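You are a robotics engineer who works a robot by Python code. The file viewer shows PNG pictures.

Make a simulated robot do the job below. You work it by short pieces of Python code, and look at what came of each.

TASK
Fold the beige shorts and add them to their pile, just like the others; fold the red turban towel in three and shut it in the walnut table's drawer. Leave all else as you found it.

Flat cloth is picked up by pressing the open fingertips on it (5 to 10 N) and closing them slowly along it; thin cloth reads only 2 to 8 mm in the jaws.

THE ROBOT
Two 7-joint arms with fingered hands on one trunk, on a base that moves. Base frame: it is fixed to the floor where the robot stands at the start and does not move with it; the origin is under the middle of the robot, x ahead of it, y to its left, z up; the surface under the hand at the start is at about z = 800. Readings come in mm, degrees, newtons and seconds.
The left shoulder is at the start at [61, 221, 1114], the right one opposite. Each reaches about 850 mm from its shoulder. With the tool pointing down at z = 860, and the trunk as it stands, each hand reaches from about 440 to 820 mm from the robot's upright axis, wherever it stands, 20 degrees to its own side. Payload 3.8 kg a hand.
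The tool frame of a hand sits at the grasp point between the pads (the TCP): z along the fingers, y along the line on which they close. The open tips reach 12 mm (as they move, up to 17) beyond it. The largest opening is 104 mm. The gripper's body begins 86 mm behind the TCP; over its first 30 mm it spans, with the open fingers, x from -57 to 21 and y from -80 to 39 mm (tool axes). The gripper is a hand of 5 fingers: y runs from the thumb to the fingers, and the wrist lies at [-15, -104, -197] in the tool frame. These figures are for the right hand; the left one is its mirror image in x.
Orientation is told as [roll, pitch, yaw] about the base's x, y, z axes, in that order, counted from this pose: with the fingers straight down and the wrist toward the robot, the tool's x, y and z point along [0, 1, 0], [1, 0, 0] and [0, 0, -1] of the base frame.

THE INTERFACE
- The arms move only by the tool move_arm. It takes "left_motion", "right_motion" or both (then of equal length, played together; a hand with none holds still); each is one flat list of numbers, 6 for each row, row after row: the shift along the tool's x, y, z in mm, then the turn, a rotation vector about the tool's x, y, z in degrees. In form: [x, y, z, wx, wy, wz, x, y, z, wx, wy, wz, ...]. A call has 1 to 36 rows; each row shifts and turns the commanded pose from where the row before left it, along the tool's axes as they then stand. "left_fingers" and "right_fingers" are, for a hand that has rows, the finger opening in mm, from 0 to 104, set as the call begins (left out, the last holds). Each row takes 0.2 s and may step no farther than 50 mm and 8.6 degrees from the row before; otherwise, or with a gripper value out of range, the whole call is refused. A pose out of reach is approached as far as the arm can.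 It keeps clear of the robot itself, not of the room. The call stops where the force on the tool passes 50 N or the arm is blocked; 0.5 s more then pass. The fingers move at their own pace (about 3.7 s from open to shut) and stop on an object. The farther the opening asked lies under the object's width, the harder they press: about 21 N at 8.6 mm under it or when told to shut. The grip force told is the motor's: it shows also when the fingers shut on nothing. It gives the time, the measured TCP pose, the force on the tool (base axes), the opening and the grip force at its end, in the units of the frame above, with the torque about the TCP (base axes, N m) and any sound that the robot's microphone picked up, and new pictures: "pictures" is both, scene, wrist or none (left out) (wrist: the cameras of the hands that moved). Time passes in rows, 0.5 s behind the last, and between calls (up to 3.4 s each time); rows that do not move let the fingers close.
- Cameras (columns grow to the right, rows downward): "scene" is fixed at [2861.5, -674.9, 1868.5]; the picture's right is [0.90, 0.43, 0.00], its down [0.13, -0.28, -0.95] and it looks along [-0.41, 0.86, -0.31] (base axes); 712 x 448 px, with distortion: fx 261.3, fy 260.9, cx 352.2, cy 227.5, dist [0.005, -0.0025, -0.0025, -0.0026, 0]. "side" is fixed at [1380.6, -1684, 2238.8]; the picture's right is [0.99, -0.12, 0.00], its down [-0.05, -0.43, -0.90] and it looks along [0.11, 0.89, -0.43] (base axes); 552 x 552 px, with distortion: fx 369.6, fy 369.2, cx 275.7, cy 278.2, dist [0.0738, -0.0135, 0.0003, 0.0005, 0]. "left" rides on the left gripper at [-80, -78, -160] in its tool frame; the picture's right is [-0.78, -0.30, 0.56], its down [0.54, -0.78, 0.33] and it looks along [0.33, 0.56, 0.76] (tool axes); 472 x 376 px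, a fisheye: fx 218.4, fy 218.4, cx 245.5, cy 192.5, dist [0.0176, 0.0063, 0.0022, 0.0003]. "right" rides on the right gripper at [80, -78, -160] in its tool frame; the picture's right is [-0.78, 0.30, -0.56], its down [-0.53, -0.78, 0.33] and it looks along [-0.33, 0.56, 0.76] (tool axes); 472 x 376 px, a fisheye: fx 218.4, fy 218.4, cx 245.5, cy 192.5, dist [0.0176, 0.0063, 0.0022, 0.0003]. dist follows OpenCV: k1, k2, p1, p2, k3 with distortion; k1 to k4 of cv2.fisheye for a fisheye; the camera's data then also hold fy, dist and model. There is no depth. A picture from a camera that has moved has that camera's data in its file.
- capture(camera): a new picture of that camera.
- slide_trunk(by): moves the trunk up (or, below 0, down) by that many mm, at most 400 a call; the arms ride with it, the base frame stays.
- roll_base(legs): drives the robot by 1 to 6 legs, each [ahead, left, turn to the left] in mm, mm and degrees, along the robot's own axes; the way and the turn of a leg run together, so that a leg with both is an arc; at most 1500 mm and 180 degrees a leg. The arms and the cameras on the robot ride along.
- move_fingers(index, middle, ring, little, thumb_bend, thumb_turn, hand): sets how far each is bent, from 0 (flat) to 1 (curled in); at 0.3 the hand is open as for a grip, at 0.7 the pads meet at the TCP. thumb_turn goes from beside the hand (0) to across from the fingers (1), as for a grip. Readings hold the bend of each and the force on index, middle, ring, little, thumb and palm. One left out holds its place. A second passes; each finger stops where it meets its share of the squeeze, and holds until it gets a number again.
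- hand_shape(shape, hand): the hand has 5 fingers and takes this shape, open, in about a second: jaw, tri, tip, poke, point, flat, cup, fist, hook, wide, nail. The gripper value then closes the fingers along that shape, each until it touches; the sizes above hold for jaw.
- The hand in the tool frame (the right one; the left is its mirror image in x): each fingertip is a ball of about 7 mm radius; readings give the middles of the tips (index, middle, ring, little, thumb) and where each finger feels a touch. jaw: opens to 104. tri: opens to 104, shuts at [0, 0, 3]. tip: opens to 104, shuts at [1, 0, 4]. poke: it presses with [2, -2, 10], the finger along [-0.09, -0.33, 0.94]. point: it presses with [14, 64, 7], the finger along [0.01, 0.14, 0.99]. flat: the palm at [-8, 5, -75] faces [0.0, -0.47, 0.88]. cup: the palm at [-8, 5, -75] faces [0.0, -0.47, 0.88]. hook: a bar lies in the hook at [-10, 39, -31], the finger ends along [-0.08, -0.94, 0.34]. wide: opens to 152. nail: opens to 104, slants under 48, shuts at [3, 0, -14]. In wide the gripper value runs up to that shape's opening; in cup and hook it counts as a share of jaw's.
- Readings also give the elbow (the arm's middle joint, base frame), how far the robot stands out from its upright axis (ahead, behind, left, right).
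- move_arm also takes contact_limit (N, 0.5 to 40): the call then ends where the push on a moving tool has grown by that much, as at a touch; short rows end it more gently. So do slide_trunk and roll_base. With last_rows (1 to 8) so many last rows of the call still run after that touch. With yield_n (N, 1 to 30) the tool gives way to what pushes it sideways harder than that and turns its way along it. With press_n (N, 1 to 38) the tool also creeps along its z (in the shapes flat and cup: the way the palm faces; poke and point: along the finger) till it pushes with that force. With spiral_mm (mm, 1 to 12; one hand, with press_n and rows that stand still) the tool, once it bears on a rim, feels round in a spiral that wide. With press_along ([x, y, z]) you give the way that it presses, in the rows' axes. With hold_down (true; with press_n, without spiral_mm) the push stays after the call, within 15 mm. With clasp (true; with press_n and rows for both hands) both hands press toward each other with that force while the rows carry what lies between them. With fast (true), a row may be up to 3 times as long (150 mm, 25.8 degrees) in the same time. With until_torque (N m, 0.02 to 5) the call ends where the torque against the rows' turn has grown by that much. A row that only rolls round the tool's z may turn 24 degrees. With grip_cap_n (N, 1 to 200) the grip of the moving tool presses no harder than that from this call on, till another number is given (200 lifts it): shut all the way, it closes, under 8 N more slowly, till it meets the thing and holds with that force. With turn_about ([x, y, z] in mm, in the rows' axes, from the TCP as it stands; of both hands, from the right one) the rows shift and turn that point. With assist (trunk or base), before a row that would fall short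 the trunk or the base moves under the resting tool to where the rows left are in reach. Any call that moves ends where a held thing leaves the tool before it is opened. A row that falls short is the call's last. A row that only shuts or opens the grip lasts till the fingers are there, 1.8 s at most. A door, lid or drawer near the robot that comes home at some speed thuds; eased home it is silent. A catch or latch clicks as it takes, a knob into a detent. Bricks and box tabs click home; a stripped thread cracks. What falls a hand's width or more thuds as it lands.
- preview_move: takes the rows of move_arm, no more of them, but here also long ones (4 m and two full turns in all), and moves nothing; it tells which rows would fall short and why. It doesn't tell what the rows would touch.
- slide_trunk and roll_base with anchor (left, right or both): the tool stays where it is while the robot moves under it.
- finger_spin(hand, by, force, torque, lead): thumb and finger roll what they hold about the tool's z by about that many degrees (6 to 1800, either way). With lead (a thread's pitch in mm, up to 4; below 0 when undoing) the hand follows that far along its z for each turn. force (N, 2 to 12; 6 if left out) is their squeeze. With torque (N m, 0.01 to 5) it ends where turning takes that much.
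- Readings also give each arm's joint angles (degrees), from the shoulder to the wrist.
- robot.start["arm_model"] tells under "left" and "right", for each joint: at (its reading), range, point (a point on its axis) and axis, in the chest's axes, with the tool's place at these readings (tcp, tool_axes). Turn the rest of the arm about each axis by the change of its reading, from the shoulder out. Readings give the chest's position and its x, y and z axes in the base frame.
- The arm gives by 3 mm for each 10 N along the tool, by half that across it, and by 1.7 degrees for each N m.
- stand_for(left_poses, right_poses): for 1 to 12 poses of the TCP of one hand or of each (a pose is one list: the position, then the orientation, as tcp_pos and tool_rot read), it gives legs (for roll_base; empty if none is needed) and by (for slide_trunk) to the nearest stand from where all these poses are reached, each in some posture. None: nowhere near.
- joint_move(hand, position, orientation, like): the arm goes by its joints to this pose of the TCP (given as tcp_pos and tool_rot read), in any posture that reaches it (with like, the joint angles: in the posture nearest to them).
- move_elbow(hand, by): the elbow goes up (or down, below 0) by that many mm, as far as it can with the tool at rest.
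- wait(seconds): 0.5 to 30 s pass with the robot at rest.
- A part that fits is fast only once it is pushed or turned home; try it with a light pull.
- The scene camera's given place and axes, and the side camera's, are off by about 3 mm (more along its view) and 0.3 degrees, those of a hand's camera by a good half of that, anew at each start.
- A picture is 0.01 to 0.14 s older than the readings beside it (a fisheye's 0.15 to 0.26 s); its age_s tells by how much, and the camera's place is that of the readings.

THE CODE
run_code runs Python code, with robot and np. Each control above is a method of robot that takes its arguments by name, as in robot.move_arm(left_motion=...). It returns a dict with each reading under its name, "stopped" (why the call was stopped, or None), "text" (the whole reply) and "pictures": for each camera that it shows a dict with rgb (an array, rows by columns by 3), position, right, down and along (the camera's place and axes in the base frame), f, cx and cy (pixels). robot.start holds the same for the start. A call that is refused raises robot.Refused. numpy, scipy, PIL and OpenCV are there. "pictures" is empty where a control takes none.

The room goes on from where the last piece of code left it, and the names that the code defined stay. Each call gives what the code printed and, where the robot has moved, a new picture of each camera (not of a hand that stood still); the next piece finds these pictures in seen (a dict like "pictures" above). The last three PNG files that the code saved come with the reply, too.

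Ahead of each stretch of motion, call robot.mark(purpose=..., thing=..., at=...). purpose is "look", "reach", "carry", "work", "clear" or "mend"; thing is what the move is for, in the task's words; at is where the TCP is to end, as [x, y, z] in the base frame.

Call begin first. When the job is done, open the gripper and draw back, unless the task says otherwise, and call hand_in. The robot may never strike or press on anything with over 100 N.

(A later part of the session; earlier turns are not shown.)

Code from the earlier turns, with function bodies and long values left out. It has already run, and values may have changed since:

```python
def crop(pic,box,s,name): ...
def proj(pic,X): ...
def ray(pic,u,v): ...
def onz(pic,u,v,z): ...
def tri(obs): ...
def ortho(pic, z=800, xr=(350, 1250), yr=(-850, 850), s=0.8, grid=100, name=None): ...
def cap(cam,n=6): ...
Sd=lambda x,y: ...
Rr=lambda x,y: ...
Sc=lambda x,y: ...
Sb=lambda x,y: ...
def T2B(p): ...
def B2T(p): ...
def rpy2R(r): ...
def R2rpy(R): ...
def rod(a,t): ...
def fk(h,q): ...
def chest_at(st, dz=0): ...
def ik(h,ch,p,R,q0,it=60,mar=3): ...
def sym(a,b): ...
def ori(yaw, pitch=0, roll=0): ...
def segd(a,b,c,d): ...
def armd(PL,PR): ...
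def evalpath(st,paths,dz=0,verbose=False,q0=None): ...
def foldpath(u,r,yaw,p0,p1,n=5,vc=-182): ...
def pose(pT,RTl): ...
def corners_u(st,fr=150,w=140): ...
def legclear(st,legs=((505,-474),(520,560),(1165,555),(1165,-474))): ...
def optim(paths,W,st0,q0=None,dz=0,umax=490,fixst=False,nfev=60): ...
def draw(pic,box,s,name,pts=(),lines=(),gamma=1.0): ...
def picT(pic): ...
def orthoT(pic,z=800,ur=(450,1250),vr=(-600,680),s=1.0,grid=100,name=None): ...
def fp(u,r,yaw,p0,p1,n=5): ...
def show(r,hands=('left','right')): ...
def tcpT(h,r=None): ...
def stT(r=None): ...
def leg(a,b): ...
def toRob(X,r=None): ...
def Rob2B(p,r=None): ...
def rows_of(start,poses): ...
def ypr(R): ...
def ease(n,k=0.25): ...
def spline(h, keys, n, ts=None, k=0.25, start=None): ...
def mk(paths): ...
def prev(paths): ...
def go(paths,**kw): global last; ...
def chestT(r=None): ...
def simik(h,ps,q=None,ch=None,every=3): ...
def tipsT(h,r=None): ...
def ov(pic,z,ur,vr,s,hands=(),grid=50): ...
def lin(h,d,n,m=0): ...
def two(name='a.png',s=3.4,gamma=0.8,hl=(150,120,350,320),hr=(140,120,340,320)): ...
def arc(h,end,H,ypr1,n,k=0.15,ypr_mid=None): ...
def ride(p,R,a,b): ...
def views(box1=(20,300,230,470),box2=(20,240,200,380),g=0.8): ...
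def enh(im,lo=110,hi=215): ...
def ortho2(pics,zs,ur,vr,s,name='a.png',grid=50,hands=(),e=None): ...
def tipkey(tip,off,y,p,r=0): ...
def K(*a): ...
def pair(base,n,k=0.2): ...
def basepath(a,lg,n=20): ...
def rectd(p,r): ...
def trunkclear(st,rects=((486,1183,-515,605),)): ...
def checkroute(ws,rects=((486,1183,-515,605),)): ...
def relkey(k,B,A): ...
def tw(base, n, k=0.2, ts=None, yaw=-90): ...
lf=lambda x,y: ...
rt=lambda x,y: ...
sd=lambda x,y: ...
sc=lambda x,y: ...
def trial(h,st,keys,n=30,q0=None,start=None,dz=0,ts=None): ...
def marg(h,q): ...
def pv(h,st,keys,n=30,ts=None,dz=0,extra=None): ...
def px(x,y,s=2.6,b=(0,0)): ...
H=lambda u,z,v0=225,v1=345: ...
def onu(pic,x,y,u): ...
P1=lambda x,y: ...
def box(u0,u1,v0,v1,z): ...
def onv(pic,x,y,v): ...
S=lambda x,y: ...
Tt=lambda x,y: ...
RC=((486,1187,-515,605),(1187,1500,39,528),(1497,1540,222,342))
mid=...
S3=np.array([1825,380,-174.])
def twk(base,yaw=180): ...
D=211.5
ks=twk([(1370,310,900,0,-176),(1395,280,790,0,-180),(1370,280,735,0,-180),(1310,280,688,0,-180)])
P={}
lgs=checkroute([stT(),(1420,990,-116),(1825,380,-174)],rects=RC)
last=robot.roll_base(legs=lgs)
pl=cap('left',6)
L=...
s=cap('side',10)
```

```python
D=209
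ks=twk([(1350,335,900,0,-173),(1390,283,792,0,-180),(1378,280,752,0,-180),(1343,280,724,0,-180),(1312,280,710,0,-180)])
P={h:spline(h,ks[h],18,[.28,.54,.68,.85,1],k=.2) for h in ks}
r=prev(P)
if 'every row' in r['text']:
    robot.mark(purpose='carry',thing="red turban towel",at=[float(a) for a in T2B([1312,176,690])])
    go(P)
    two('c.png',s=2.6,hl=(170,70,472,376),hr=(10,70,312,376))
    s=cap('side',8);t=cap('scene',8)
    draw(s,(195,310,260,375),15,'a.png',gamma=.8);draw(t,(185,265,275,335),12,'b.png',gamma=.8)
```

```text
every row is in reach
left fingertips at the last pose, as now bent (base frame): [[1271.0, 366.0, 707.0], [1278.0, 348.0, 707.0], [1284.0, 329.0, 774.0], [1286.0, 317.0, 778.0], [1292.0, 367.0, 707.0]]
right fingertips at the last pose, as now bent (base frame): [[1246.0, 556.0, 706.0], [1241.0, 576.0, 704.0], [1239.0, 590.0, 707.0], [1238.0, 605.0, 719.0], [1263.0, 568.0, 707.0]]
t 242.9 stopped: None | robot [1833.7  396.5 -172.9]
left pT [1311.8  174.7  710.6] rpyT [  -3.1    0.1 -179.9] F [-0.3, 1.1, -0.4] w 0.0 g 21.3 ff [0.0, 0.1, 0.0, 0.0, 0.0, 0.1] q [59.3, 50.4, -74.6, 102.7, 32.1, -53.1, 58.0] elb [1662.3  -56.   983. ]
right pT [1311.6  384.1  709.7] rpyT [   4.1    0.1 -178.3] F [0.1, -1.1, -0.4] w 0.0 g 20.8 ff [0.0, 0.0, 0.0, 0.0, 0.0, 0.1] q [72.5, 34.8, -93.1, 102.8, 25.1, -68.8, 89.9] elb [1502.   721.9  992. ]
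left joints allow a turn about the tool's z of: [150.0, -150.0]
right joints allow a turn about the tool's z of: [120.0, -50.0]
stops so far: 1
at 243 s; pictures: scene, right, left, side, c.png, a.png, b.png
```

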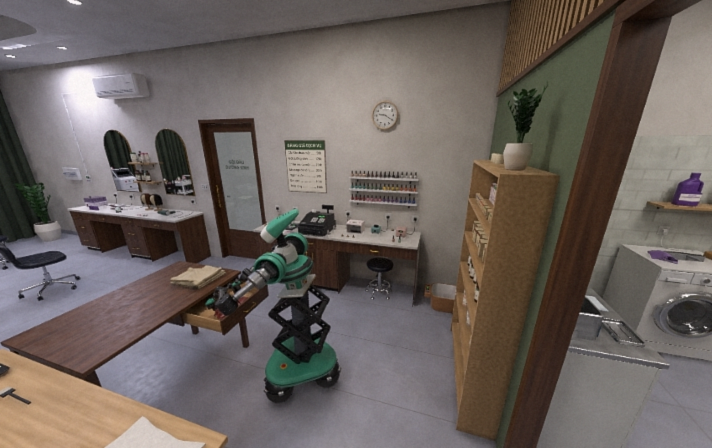

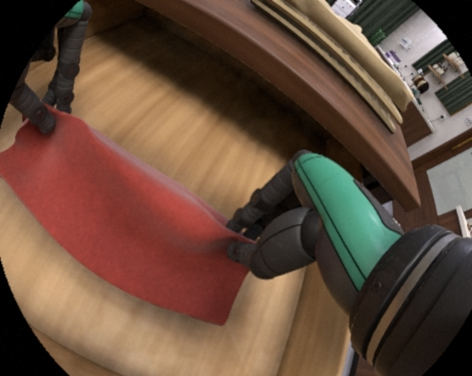

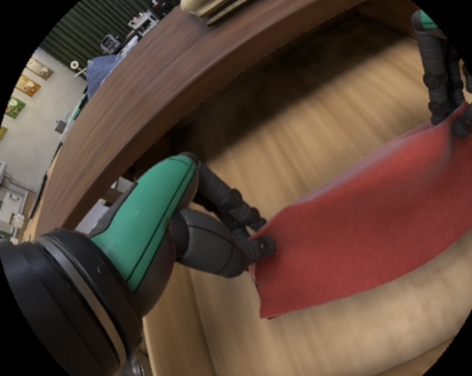

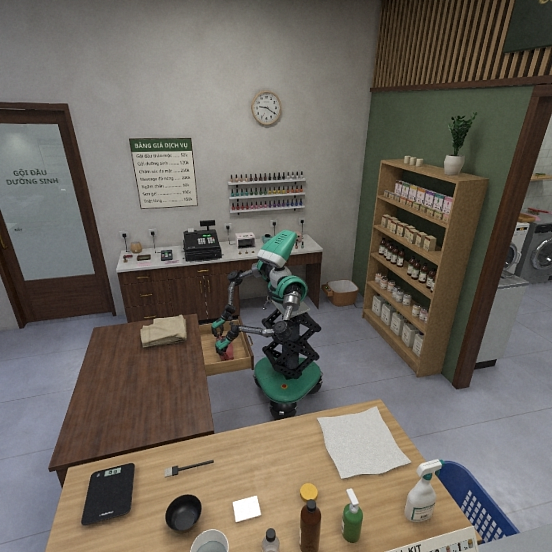

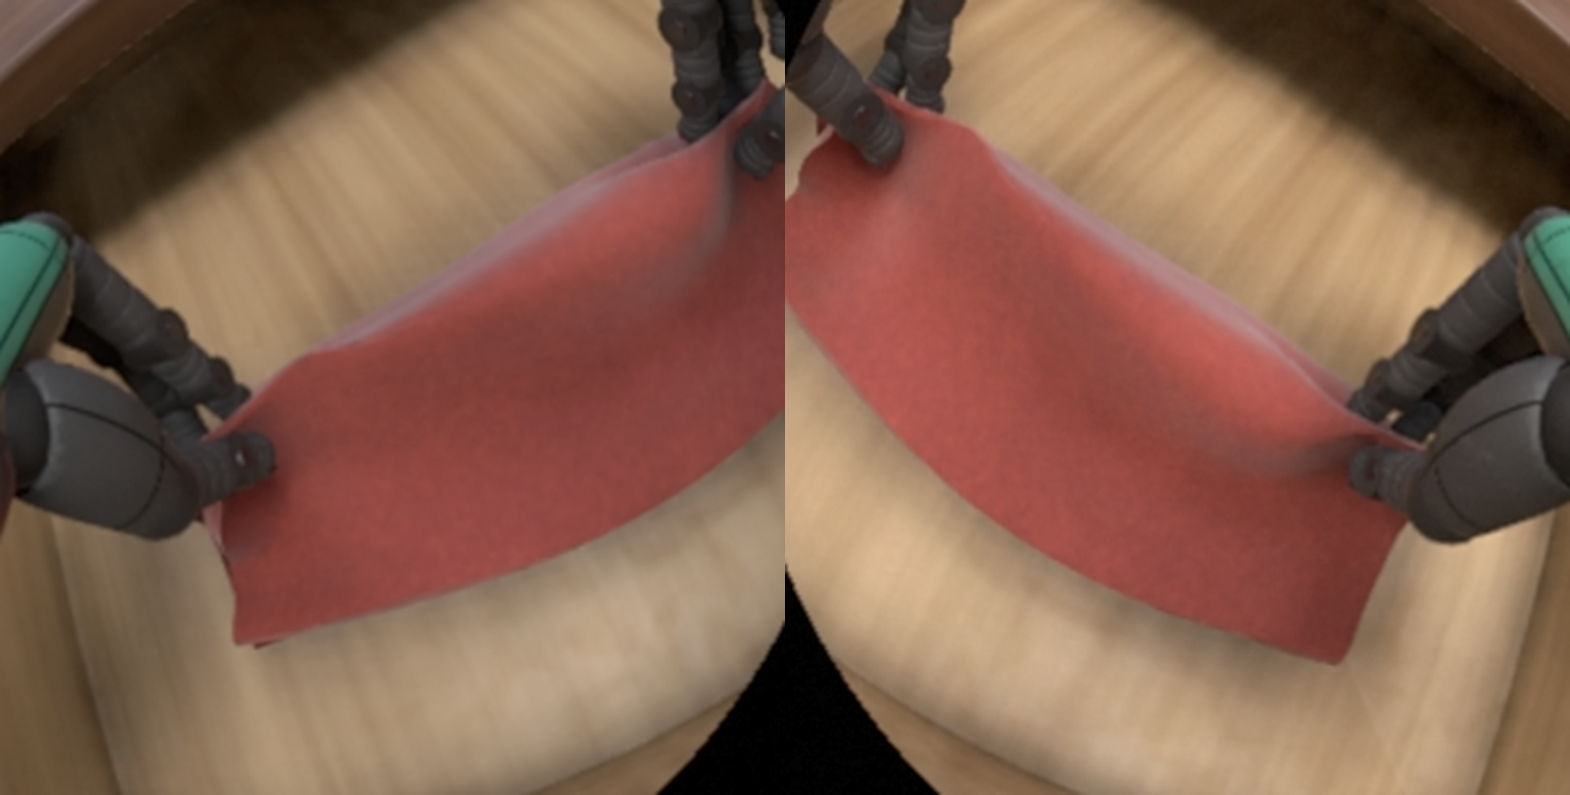

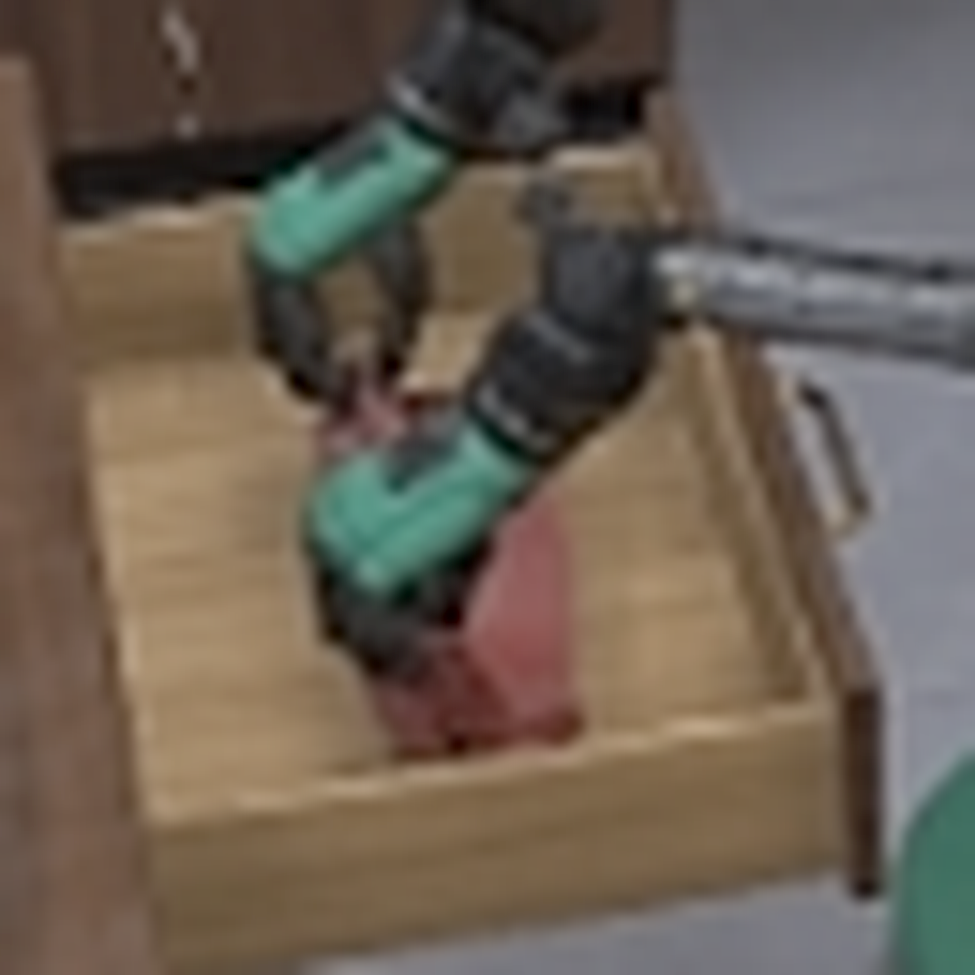

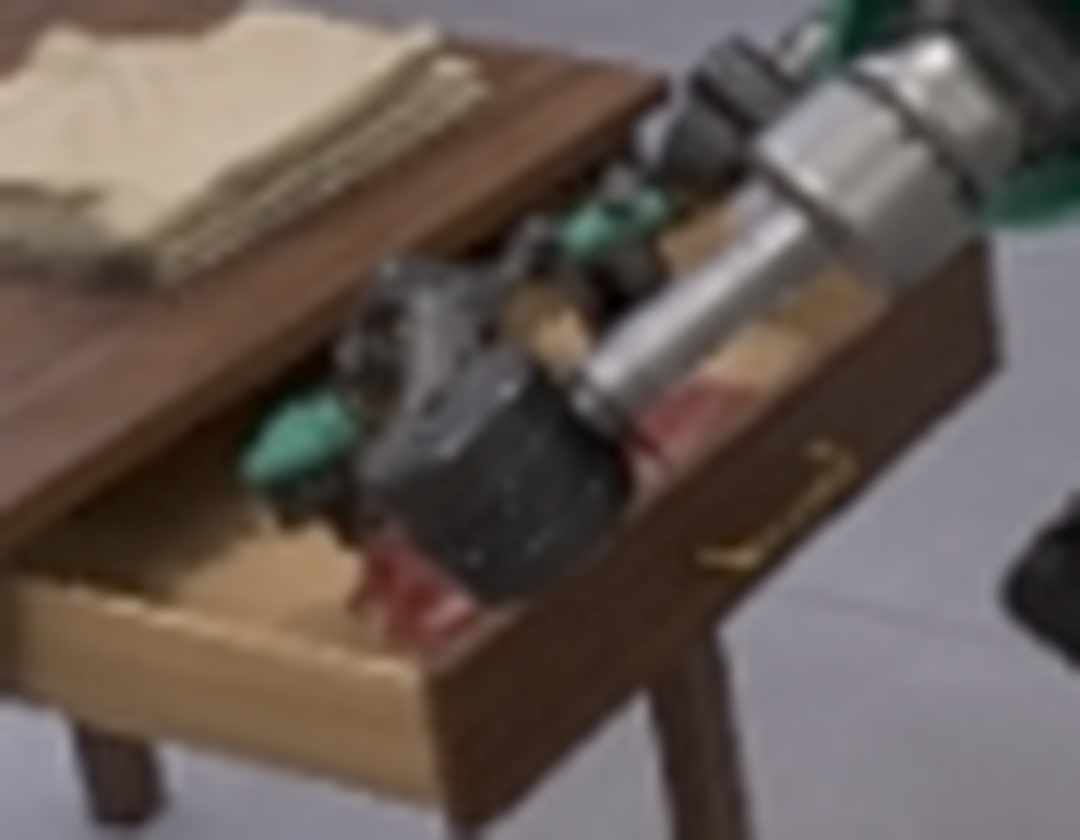

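```python
s=cap('side',20);t=cap('scene',20)
G=[[T2B([u,140,667]),T2B([u,140,720])] for u in (1280,1310,1340,1370)]+[[T2B([1270,140,667]),T2B([1400,140,667])]]
draw(s,(212,335,242,365),32,'a.png',lines=G,gamma=.7)
draw(t,(207,303,232,325),40,'b.png',lines=G,gamma=.7)
pl=cap('left',6);pr=cap('right',6)
ortho2([pl,pr],[675,675],(1240,1440),(110,450),2.2,'c.png',hands=('left','right'),e=2)
```

```text
at 243 s; pictures: a.png, b.png, c.png
```

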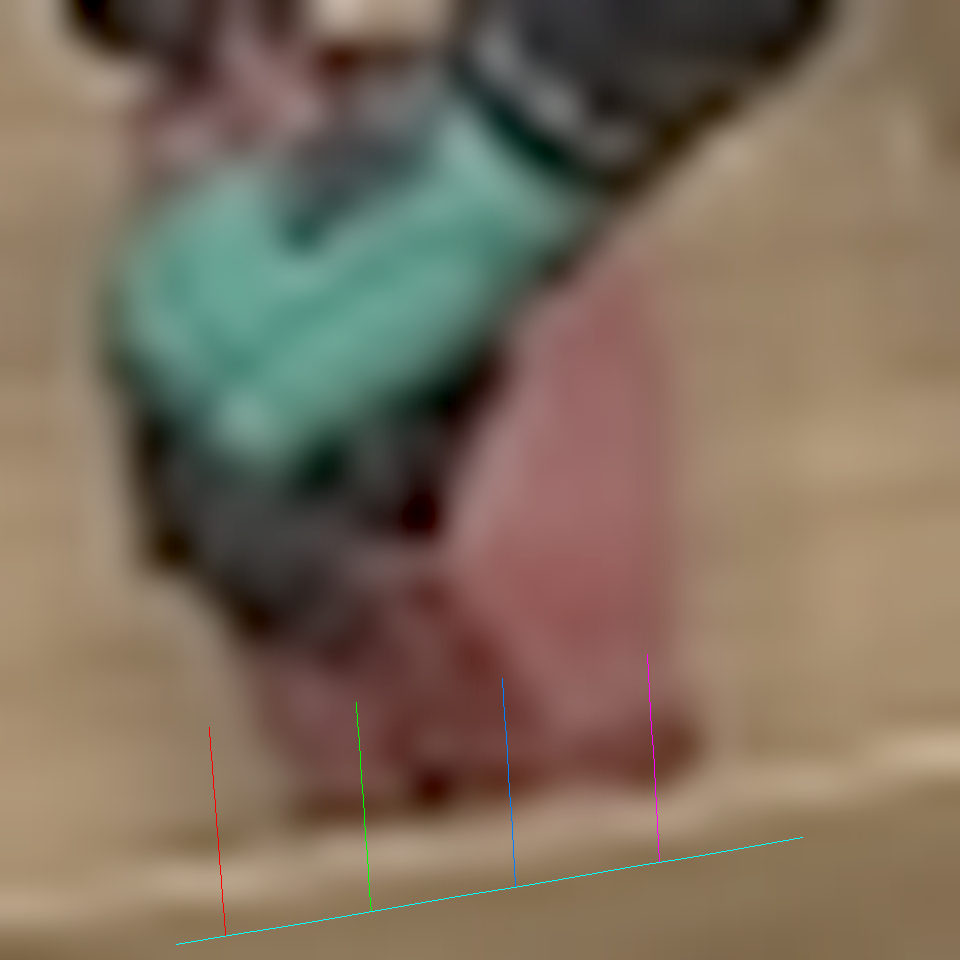

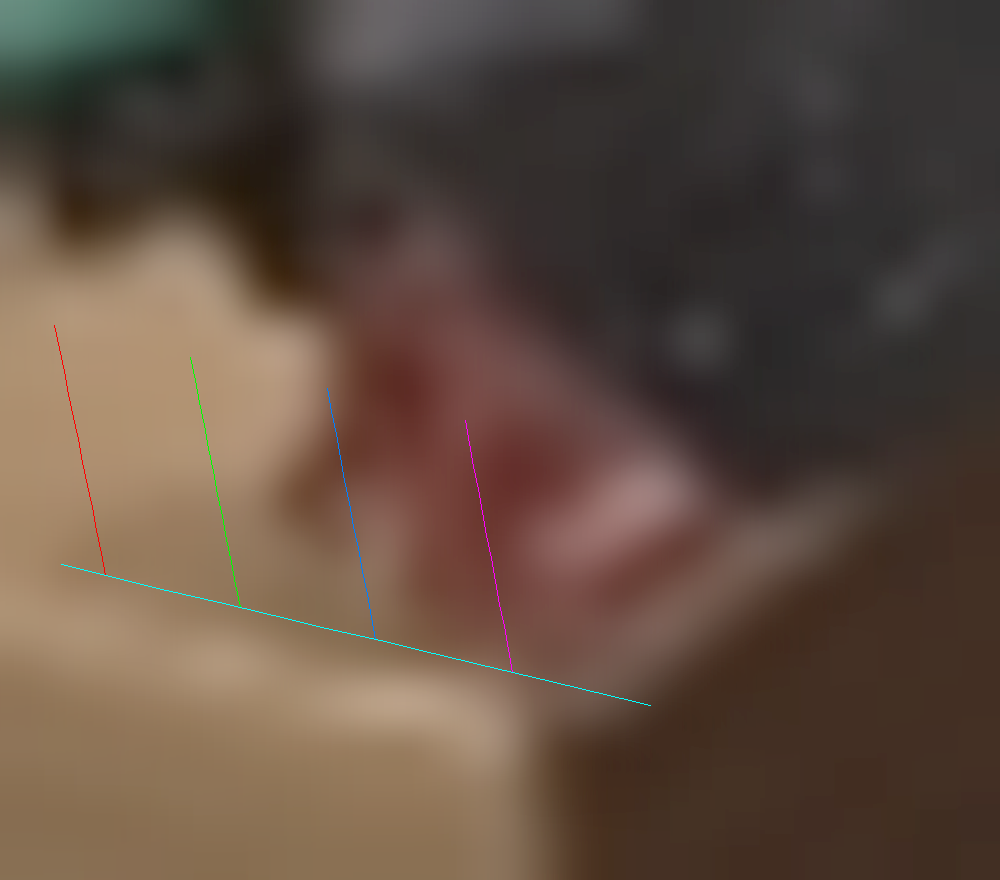

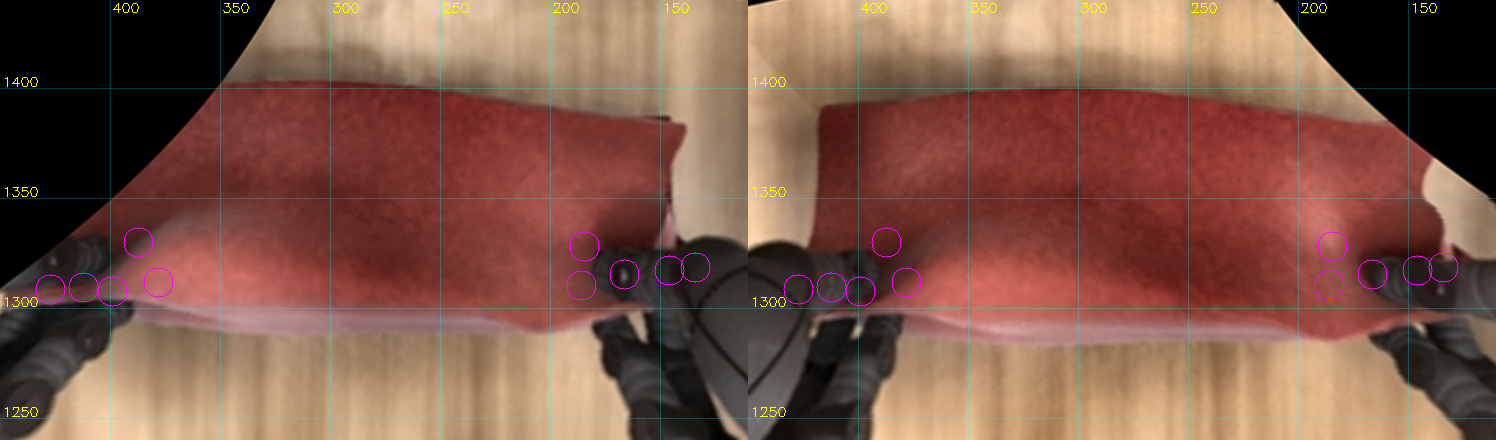

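```python
go({'left':lin('left',[6,0,-19],5,3),'right':lin('right',[6,0,-18],5,3)},press_n=3)
two('c.png',s=2.6,hl=(170,70,472,376),hr=(10,70,312,376))
s=cap('side',10);t=cap('scene',10)
draw(s,(212,335,242,365),24,'a.png',lines=G,gamma=.7)
draw(t,(207,303,232,325),30,'b.png',lines=G,gamma=.7)
print(tipsT('left'),tipsT('right'))
```

```text
t 244.7 stopped: None | robot [1833.7  396.5 -172.9]
left pT [1318.   175.5  686.7] rpyT [  -3.1    0.1 -179.9] F [-0.7, 1.1, 2.2] w 0.0 g 21.0 ff [0.1, 0.0, 0.0, 0.0, 0.0, 0.0] q [56.7, 49.5, -75.0, 100.9, 29.0, -50.9, 59.3] elb [1666.1  -52.2  973.1]
right pT [1317.1  383.6  689.4] rpyT [   4.1    0.1 -178.3] F [0.1, -1.0, 2.2] w 0.0 g 20.5 ff [0.1, 0.0, 0.0, 0.0, 0.0, 0.1] q [70.2, 34.0, -93.9, 101.2, 22.3, -67.5, 91.2] elb [1506.7  718.4  981.8]
left joints allow a turn about the tool's z of: [30.0, -160.0]
right joints allow a turn about the tool's z of: [130.0, -60.0]
stops so far: 1
[[1316.5  186.4  683.4]
 [1321.4  166.8  683.9]
 [1323.3  146.5  750.9]
 [1324.8  134.7  754.4]
 [1334.2  185.2  684.1]] [[1317.   377.6  685.1]
 [1313.   398.2  682.8]
 [1314.6  411.7  685.1]
 [1313.7  426.5  697.7]
 [1333.8  386.7  686.5]]
at 245 s; pictures: scene, right, left, side, c.png, a.png, b.png
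```

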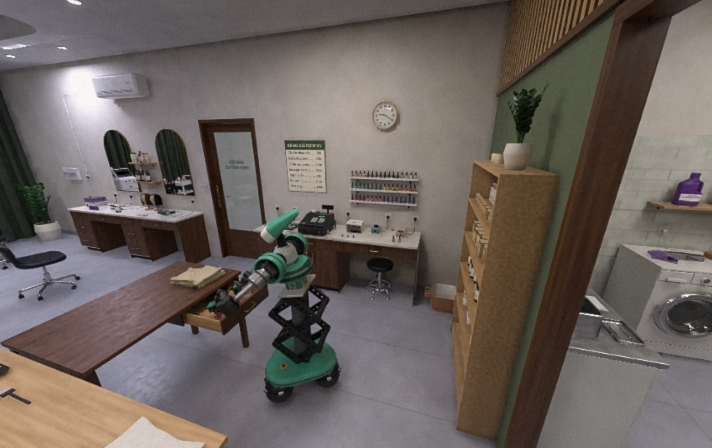

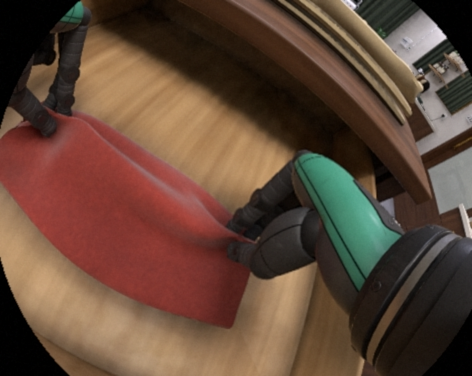

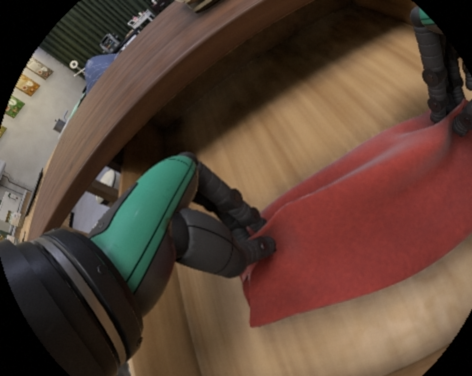

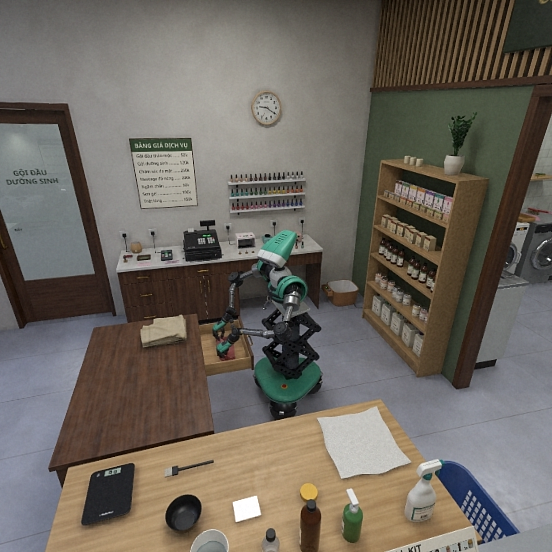

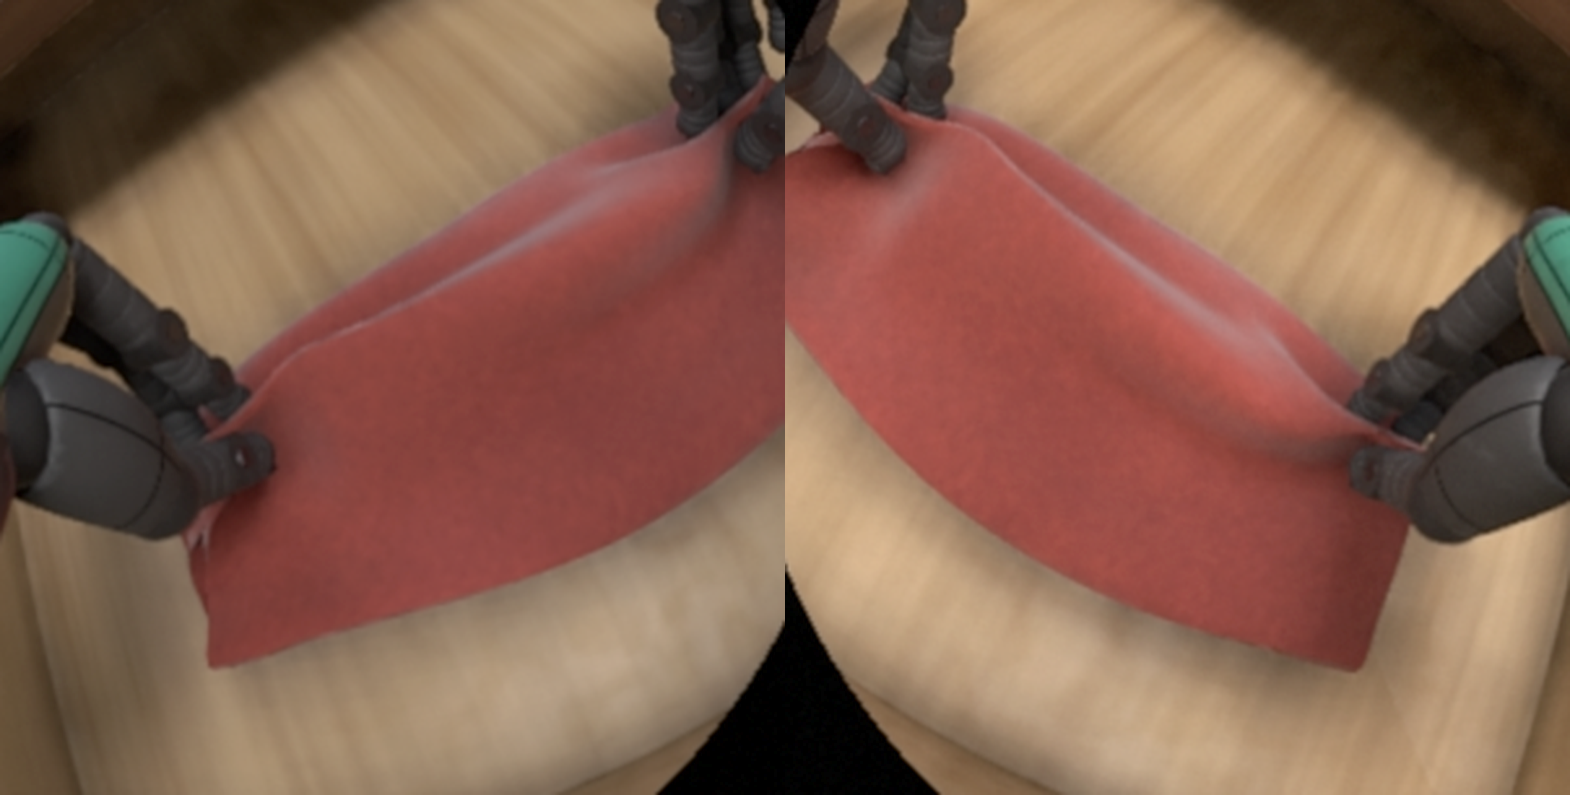

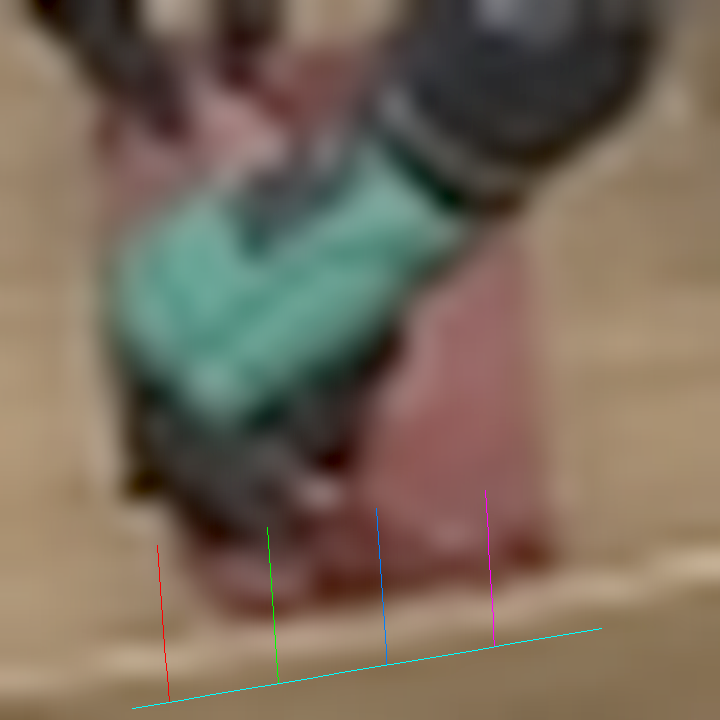

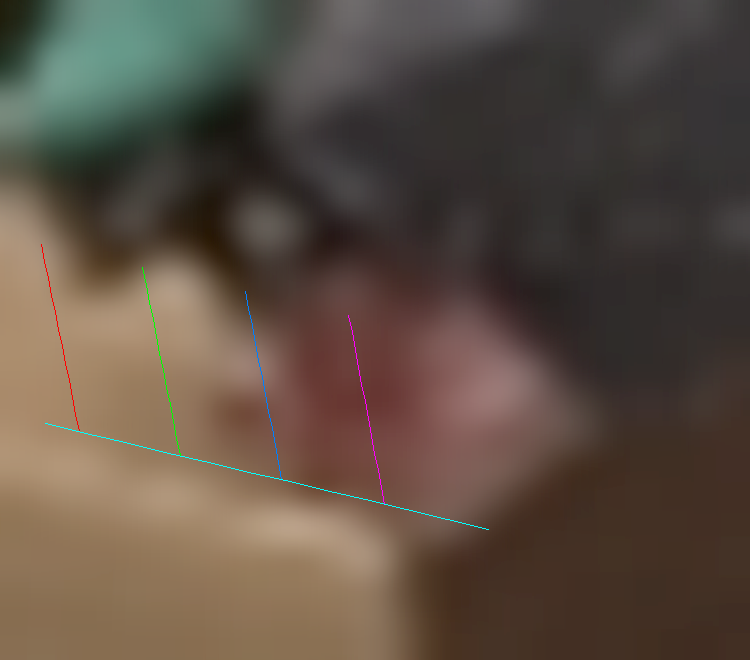

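```python
robot.mark(purpose='clear',thing="red turban towel",at=[float(a) for a in T2B([1312,176,690])])
go({h:lin(h,[-6,0,0],7,2) for h in ('left','right')},press_n=3,left_fingers=40,right_fingers=40)
two('c.png',s=2.6,hl=(170,70,472,376),hr=(10,70,312,376))
pl=cap('left',6);pr=cap('right',6)
ortho2([pl,pr],[680,680],(1240,1440),(110,450),2.2,'a.png',hands=('left','right'),e=2)
```

```text
t 247.7 stopped: None | robot [1833.7  396.5 -172.9]
left pT [1312.   175.1  682.8] rpyT [  -3.1    0.  -179.9] F [0.1, -0.2, 2.8] w 22.6 g 0.1 ff [0.0, 0.1, 0.1, 0.1, 0.0, 0.0] q [56.8, 48.5, -75.0, 99.1, 29.1, -50.2, 58.6] elb [1662.4  -48.9  970.9]
right pT [1311.8  382.9  684.7] rpyT [   4.1    0.1 -178.4] F [-0.5, 0.2, 2.7] w 27.0 g 0.3 ff [0.0, 0.0, 0.0, 0.0, 0.0, 0.0] q [69.9, 33.3, -93.7, 99.4, 22.3, -66.5, 90.8] elb [1506.4  715.6  980. ]
left joints allow a turn about the tool's z of: [30.0, -150.0]
right joints allow a turn about the tool's z of: [140.0, -50.0]
stops so far: 1
at 248 s; pictures: scene, right, left, side, c.png, a.png
```

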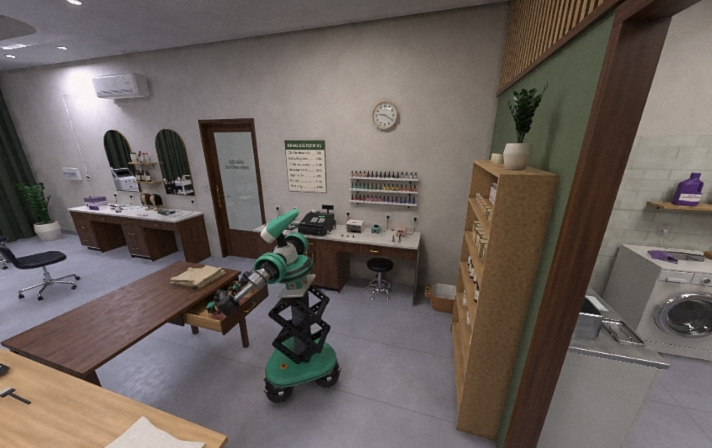

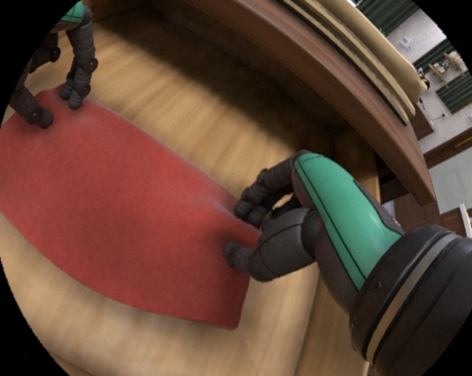

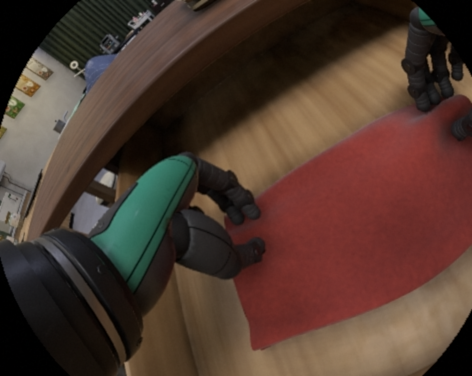

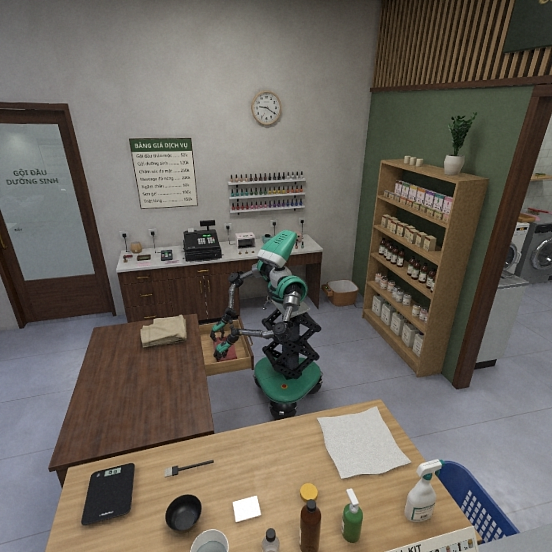

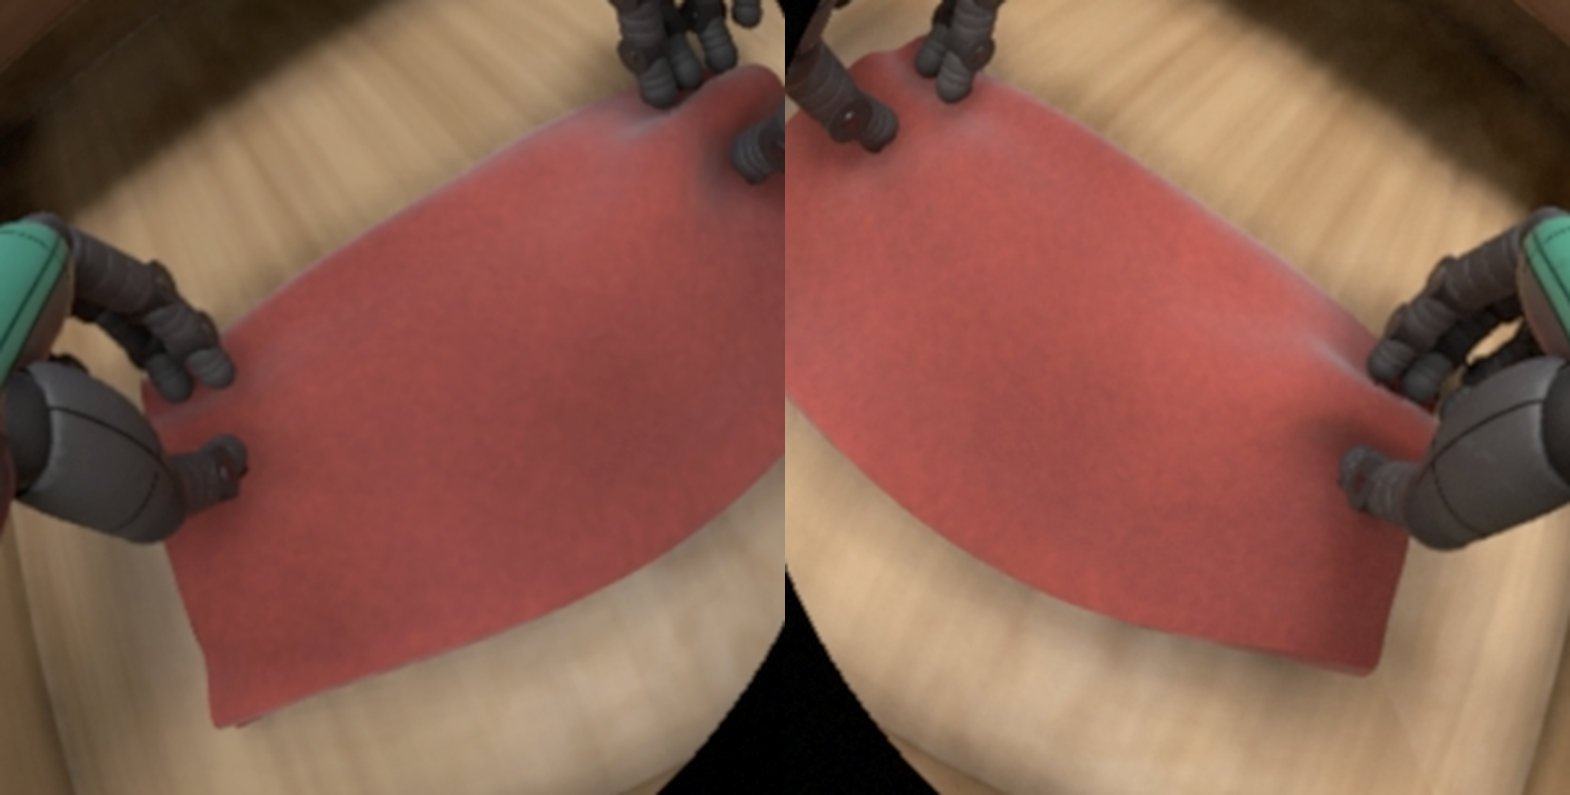

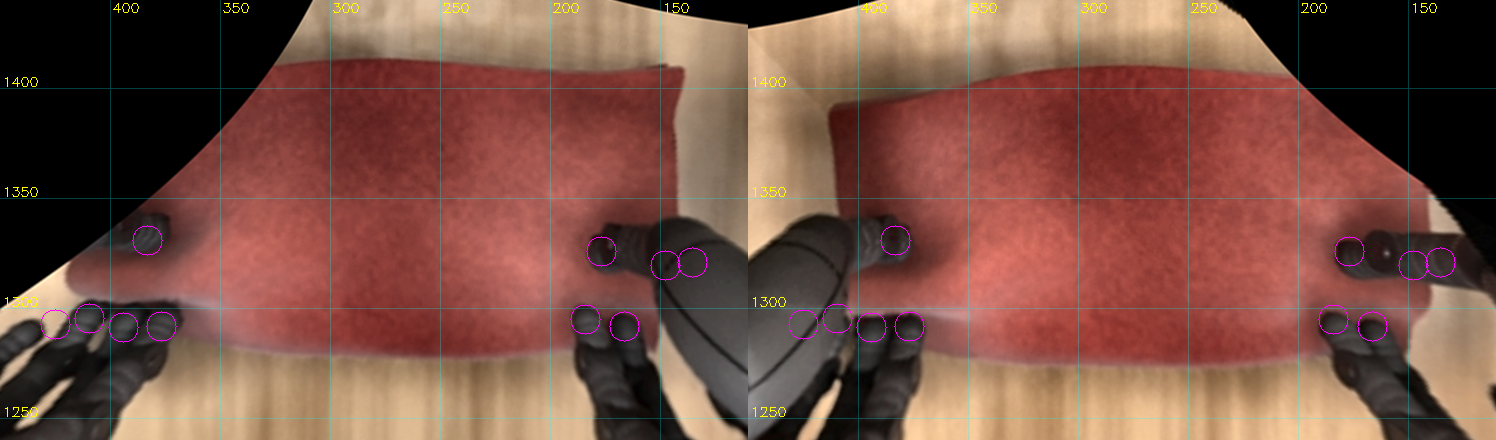

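```python
P={}
for h in ('left','right'):
    p,R=tcpT(h);ps=[(p+[0,0,z],R) for z in (0.2,0.5,0.9,1.5,2.3,3.5)]
    ps+=spline(h,[list(ps[-1][0]+[3,0,45])+list(ypr(R)),list(ps[-1][0]+[45,0,125])+list(ypr(R))],8,start=ps[-1],k=.35)
    P[h]=ps
r=prev(P)
if 'every row' in r['text']:
    robot.mark(purpose='clear',thing="red turban towel",at=[float(a) for a in T2B(P['left'][-1][0])])
    go(P,left_fingers=42,right_fingers=52)
    two('c.png',s=2.6,hl=(170,70,472,376),hr=(10,70,312,376))
    pl=cap('left',6);pr=cap('right',6)
    ortho2([pl,pr],[678,678],(1230,1450),(110,450),2.2,'a.png',e=2)
    s=cap('side',10);draw(s,(195,310,260,375),15,'b.png',gamma=.8)
```

```text
every row is in reach
left fingertips at the last pose, as now bent (base frame): [[1301.0, 369.0, 807.0], [1300.0, 351.0, 807.0], [1330.0, 336.0, 867.0], [1333.0, 325.0, 871.0], [1333.0, 366.0, 808.0]]
right fingertips at the last pose, as now bent (base frame): [[1271.0, 560.0, 808.0], [1268.0, 576.0, 807.0], [1270.0, 592.0, 810.0], [1266.0, 608.0, 821.0], [1309.0, 571.0, 809.0]]
t 251.6 stopped: None | robot [1833.7  396.5 -172.9]
left pT [1357.1  175.2  810.2] rpyT [  -3.1    0.  -179.8] F [-0.5, -0.4, -0.5] w 42.8 g 0.0 ff [0.1, 0.0, 0.1, 0.0, 0.0, 0.0] q [62.6, 60.7, -67.9, 122.1, 39.9, -65.2, 58.8] elb [1690.3  -87.  1020.2]
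right pT [1357.4  383.1  812.2] rpyT [   4.1    0.1 -178.5] F [0.1, 0.0, -0.4] w 51.7 g 0.1 ff [0.0, 0.1, 0.0, 0.1, 0.0, 0.1] q [78.0, 39.4, -86.7, 120.9, 32.8, -84.1, 90.1] elb [1499.9  741.7 1022. ]
left joints allow a turn about the tool's z of: [210.0, -120.0]
right joints allow a turn about the tool's z of: [90.0, -240.0]
stops so far: 1
at 252 s; pictures: scene, right, left, side, c.png, a.png, b.png
```

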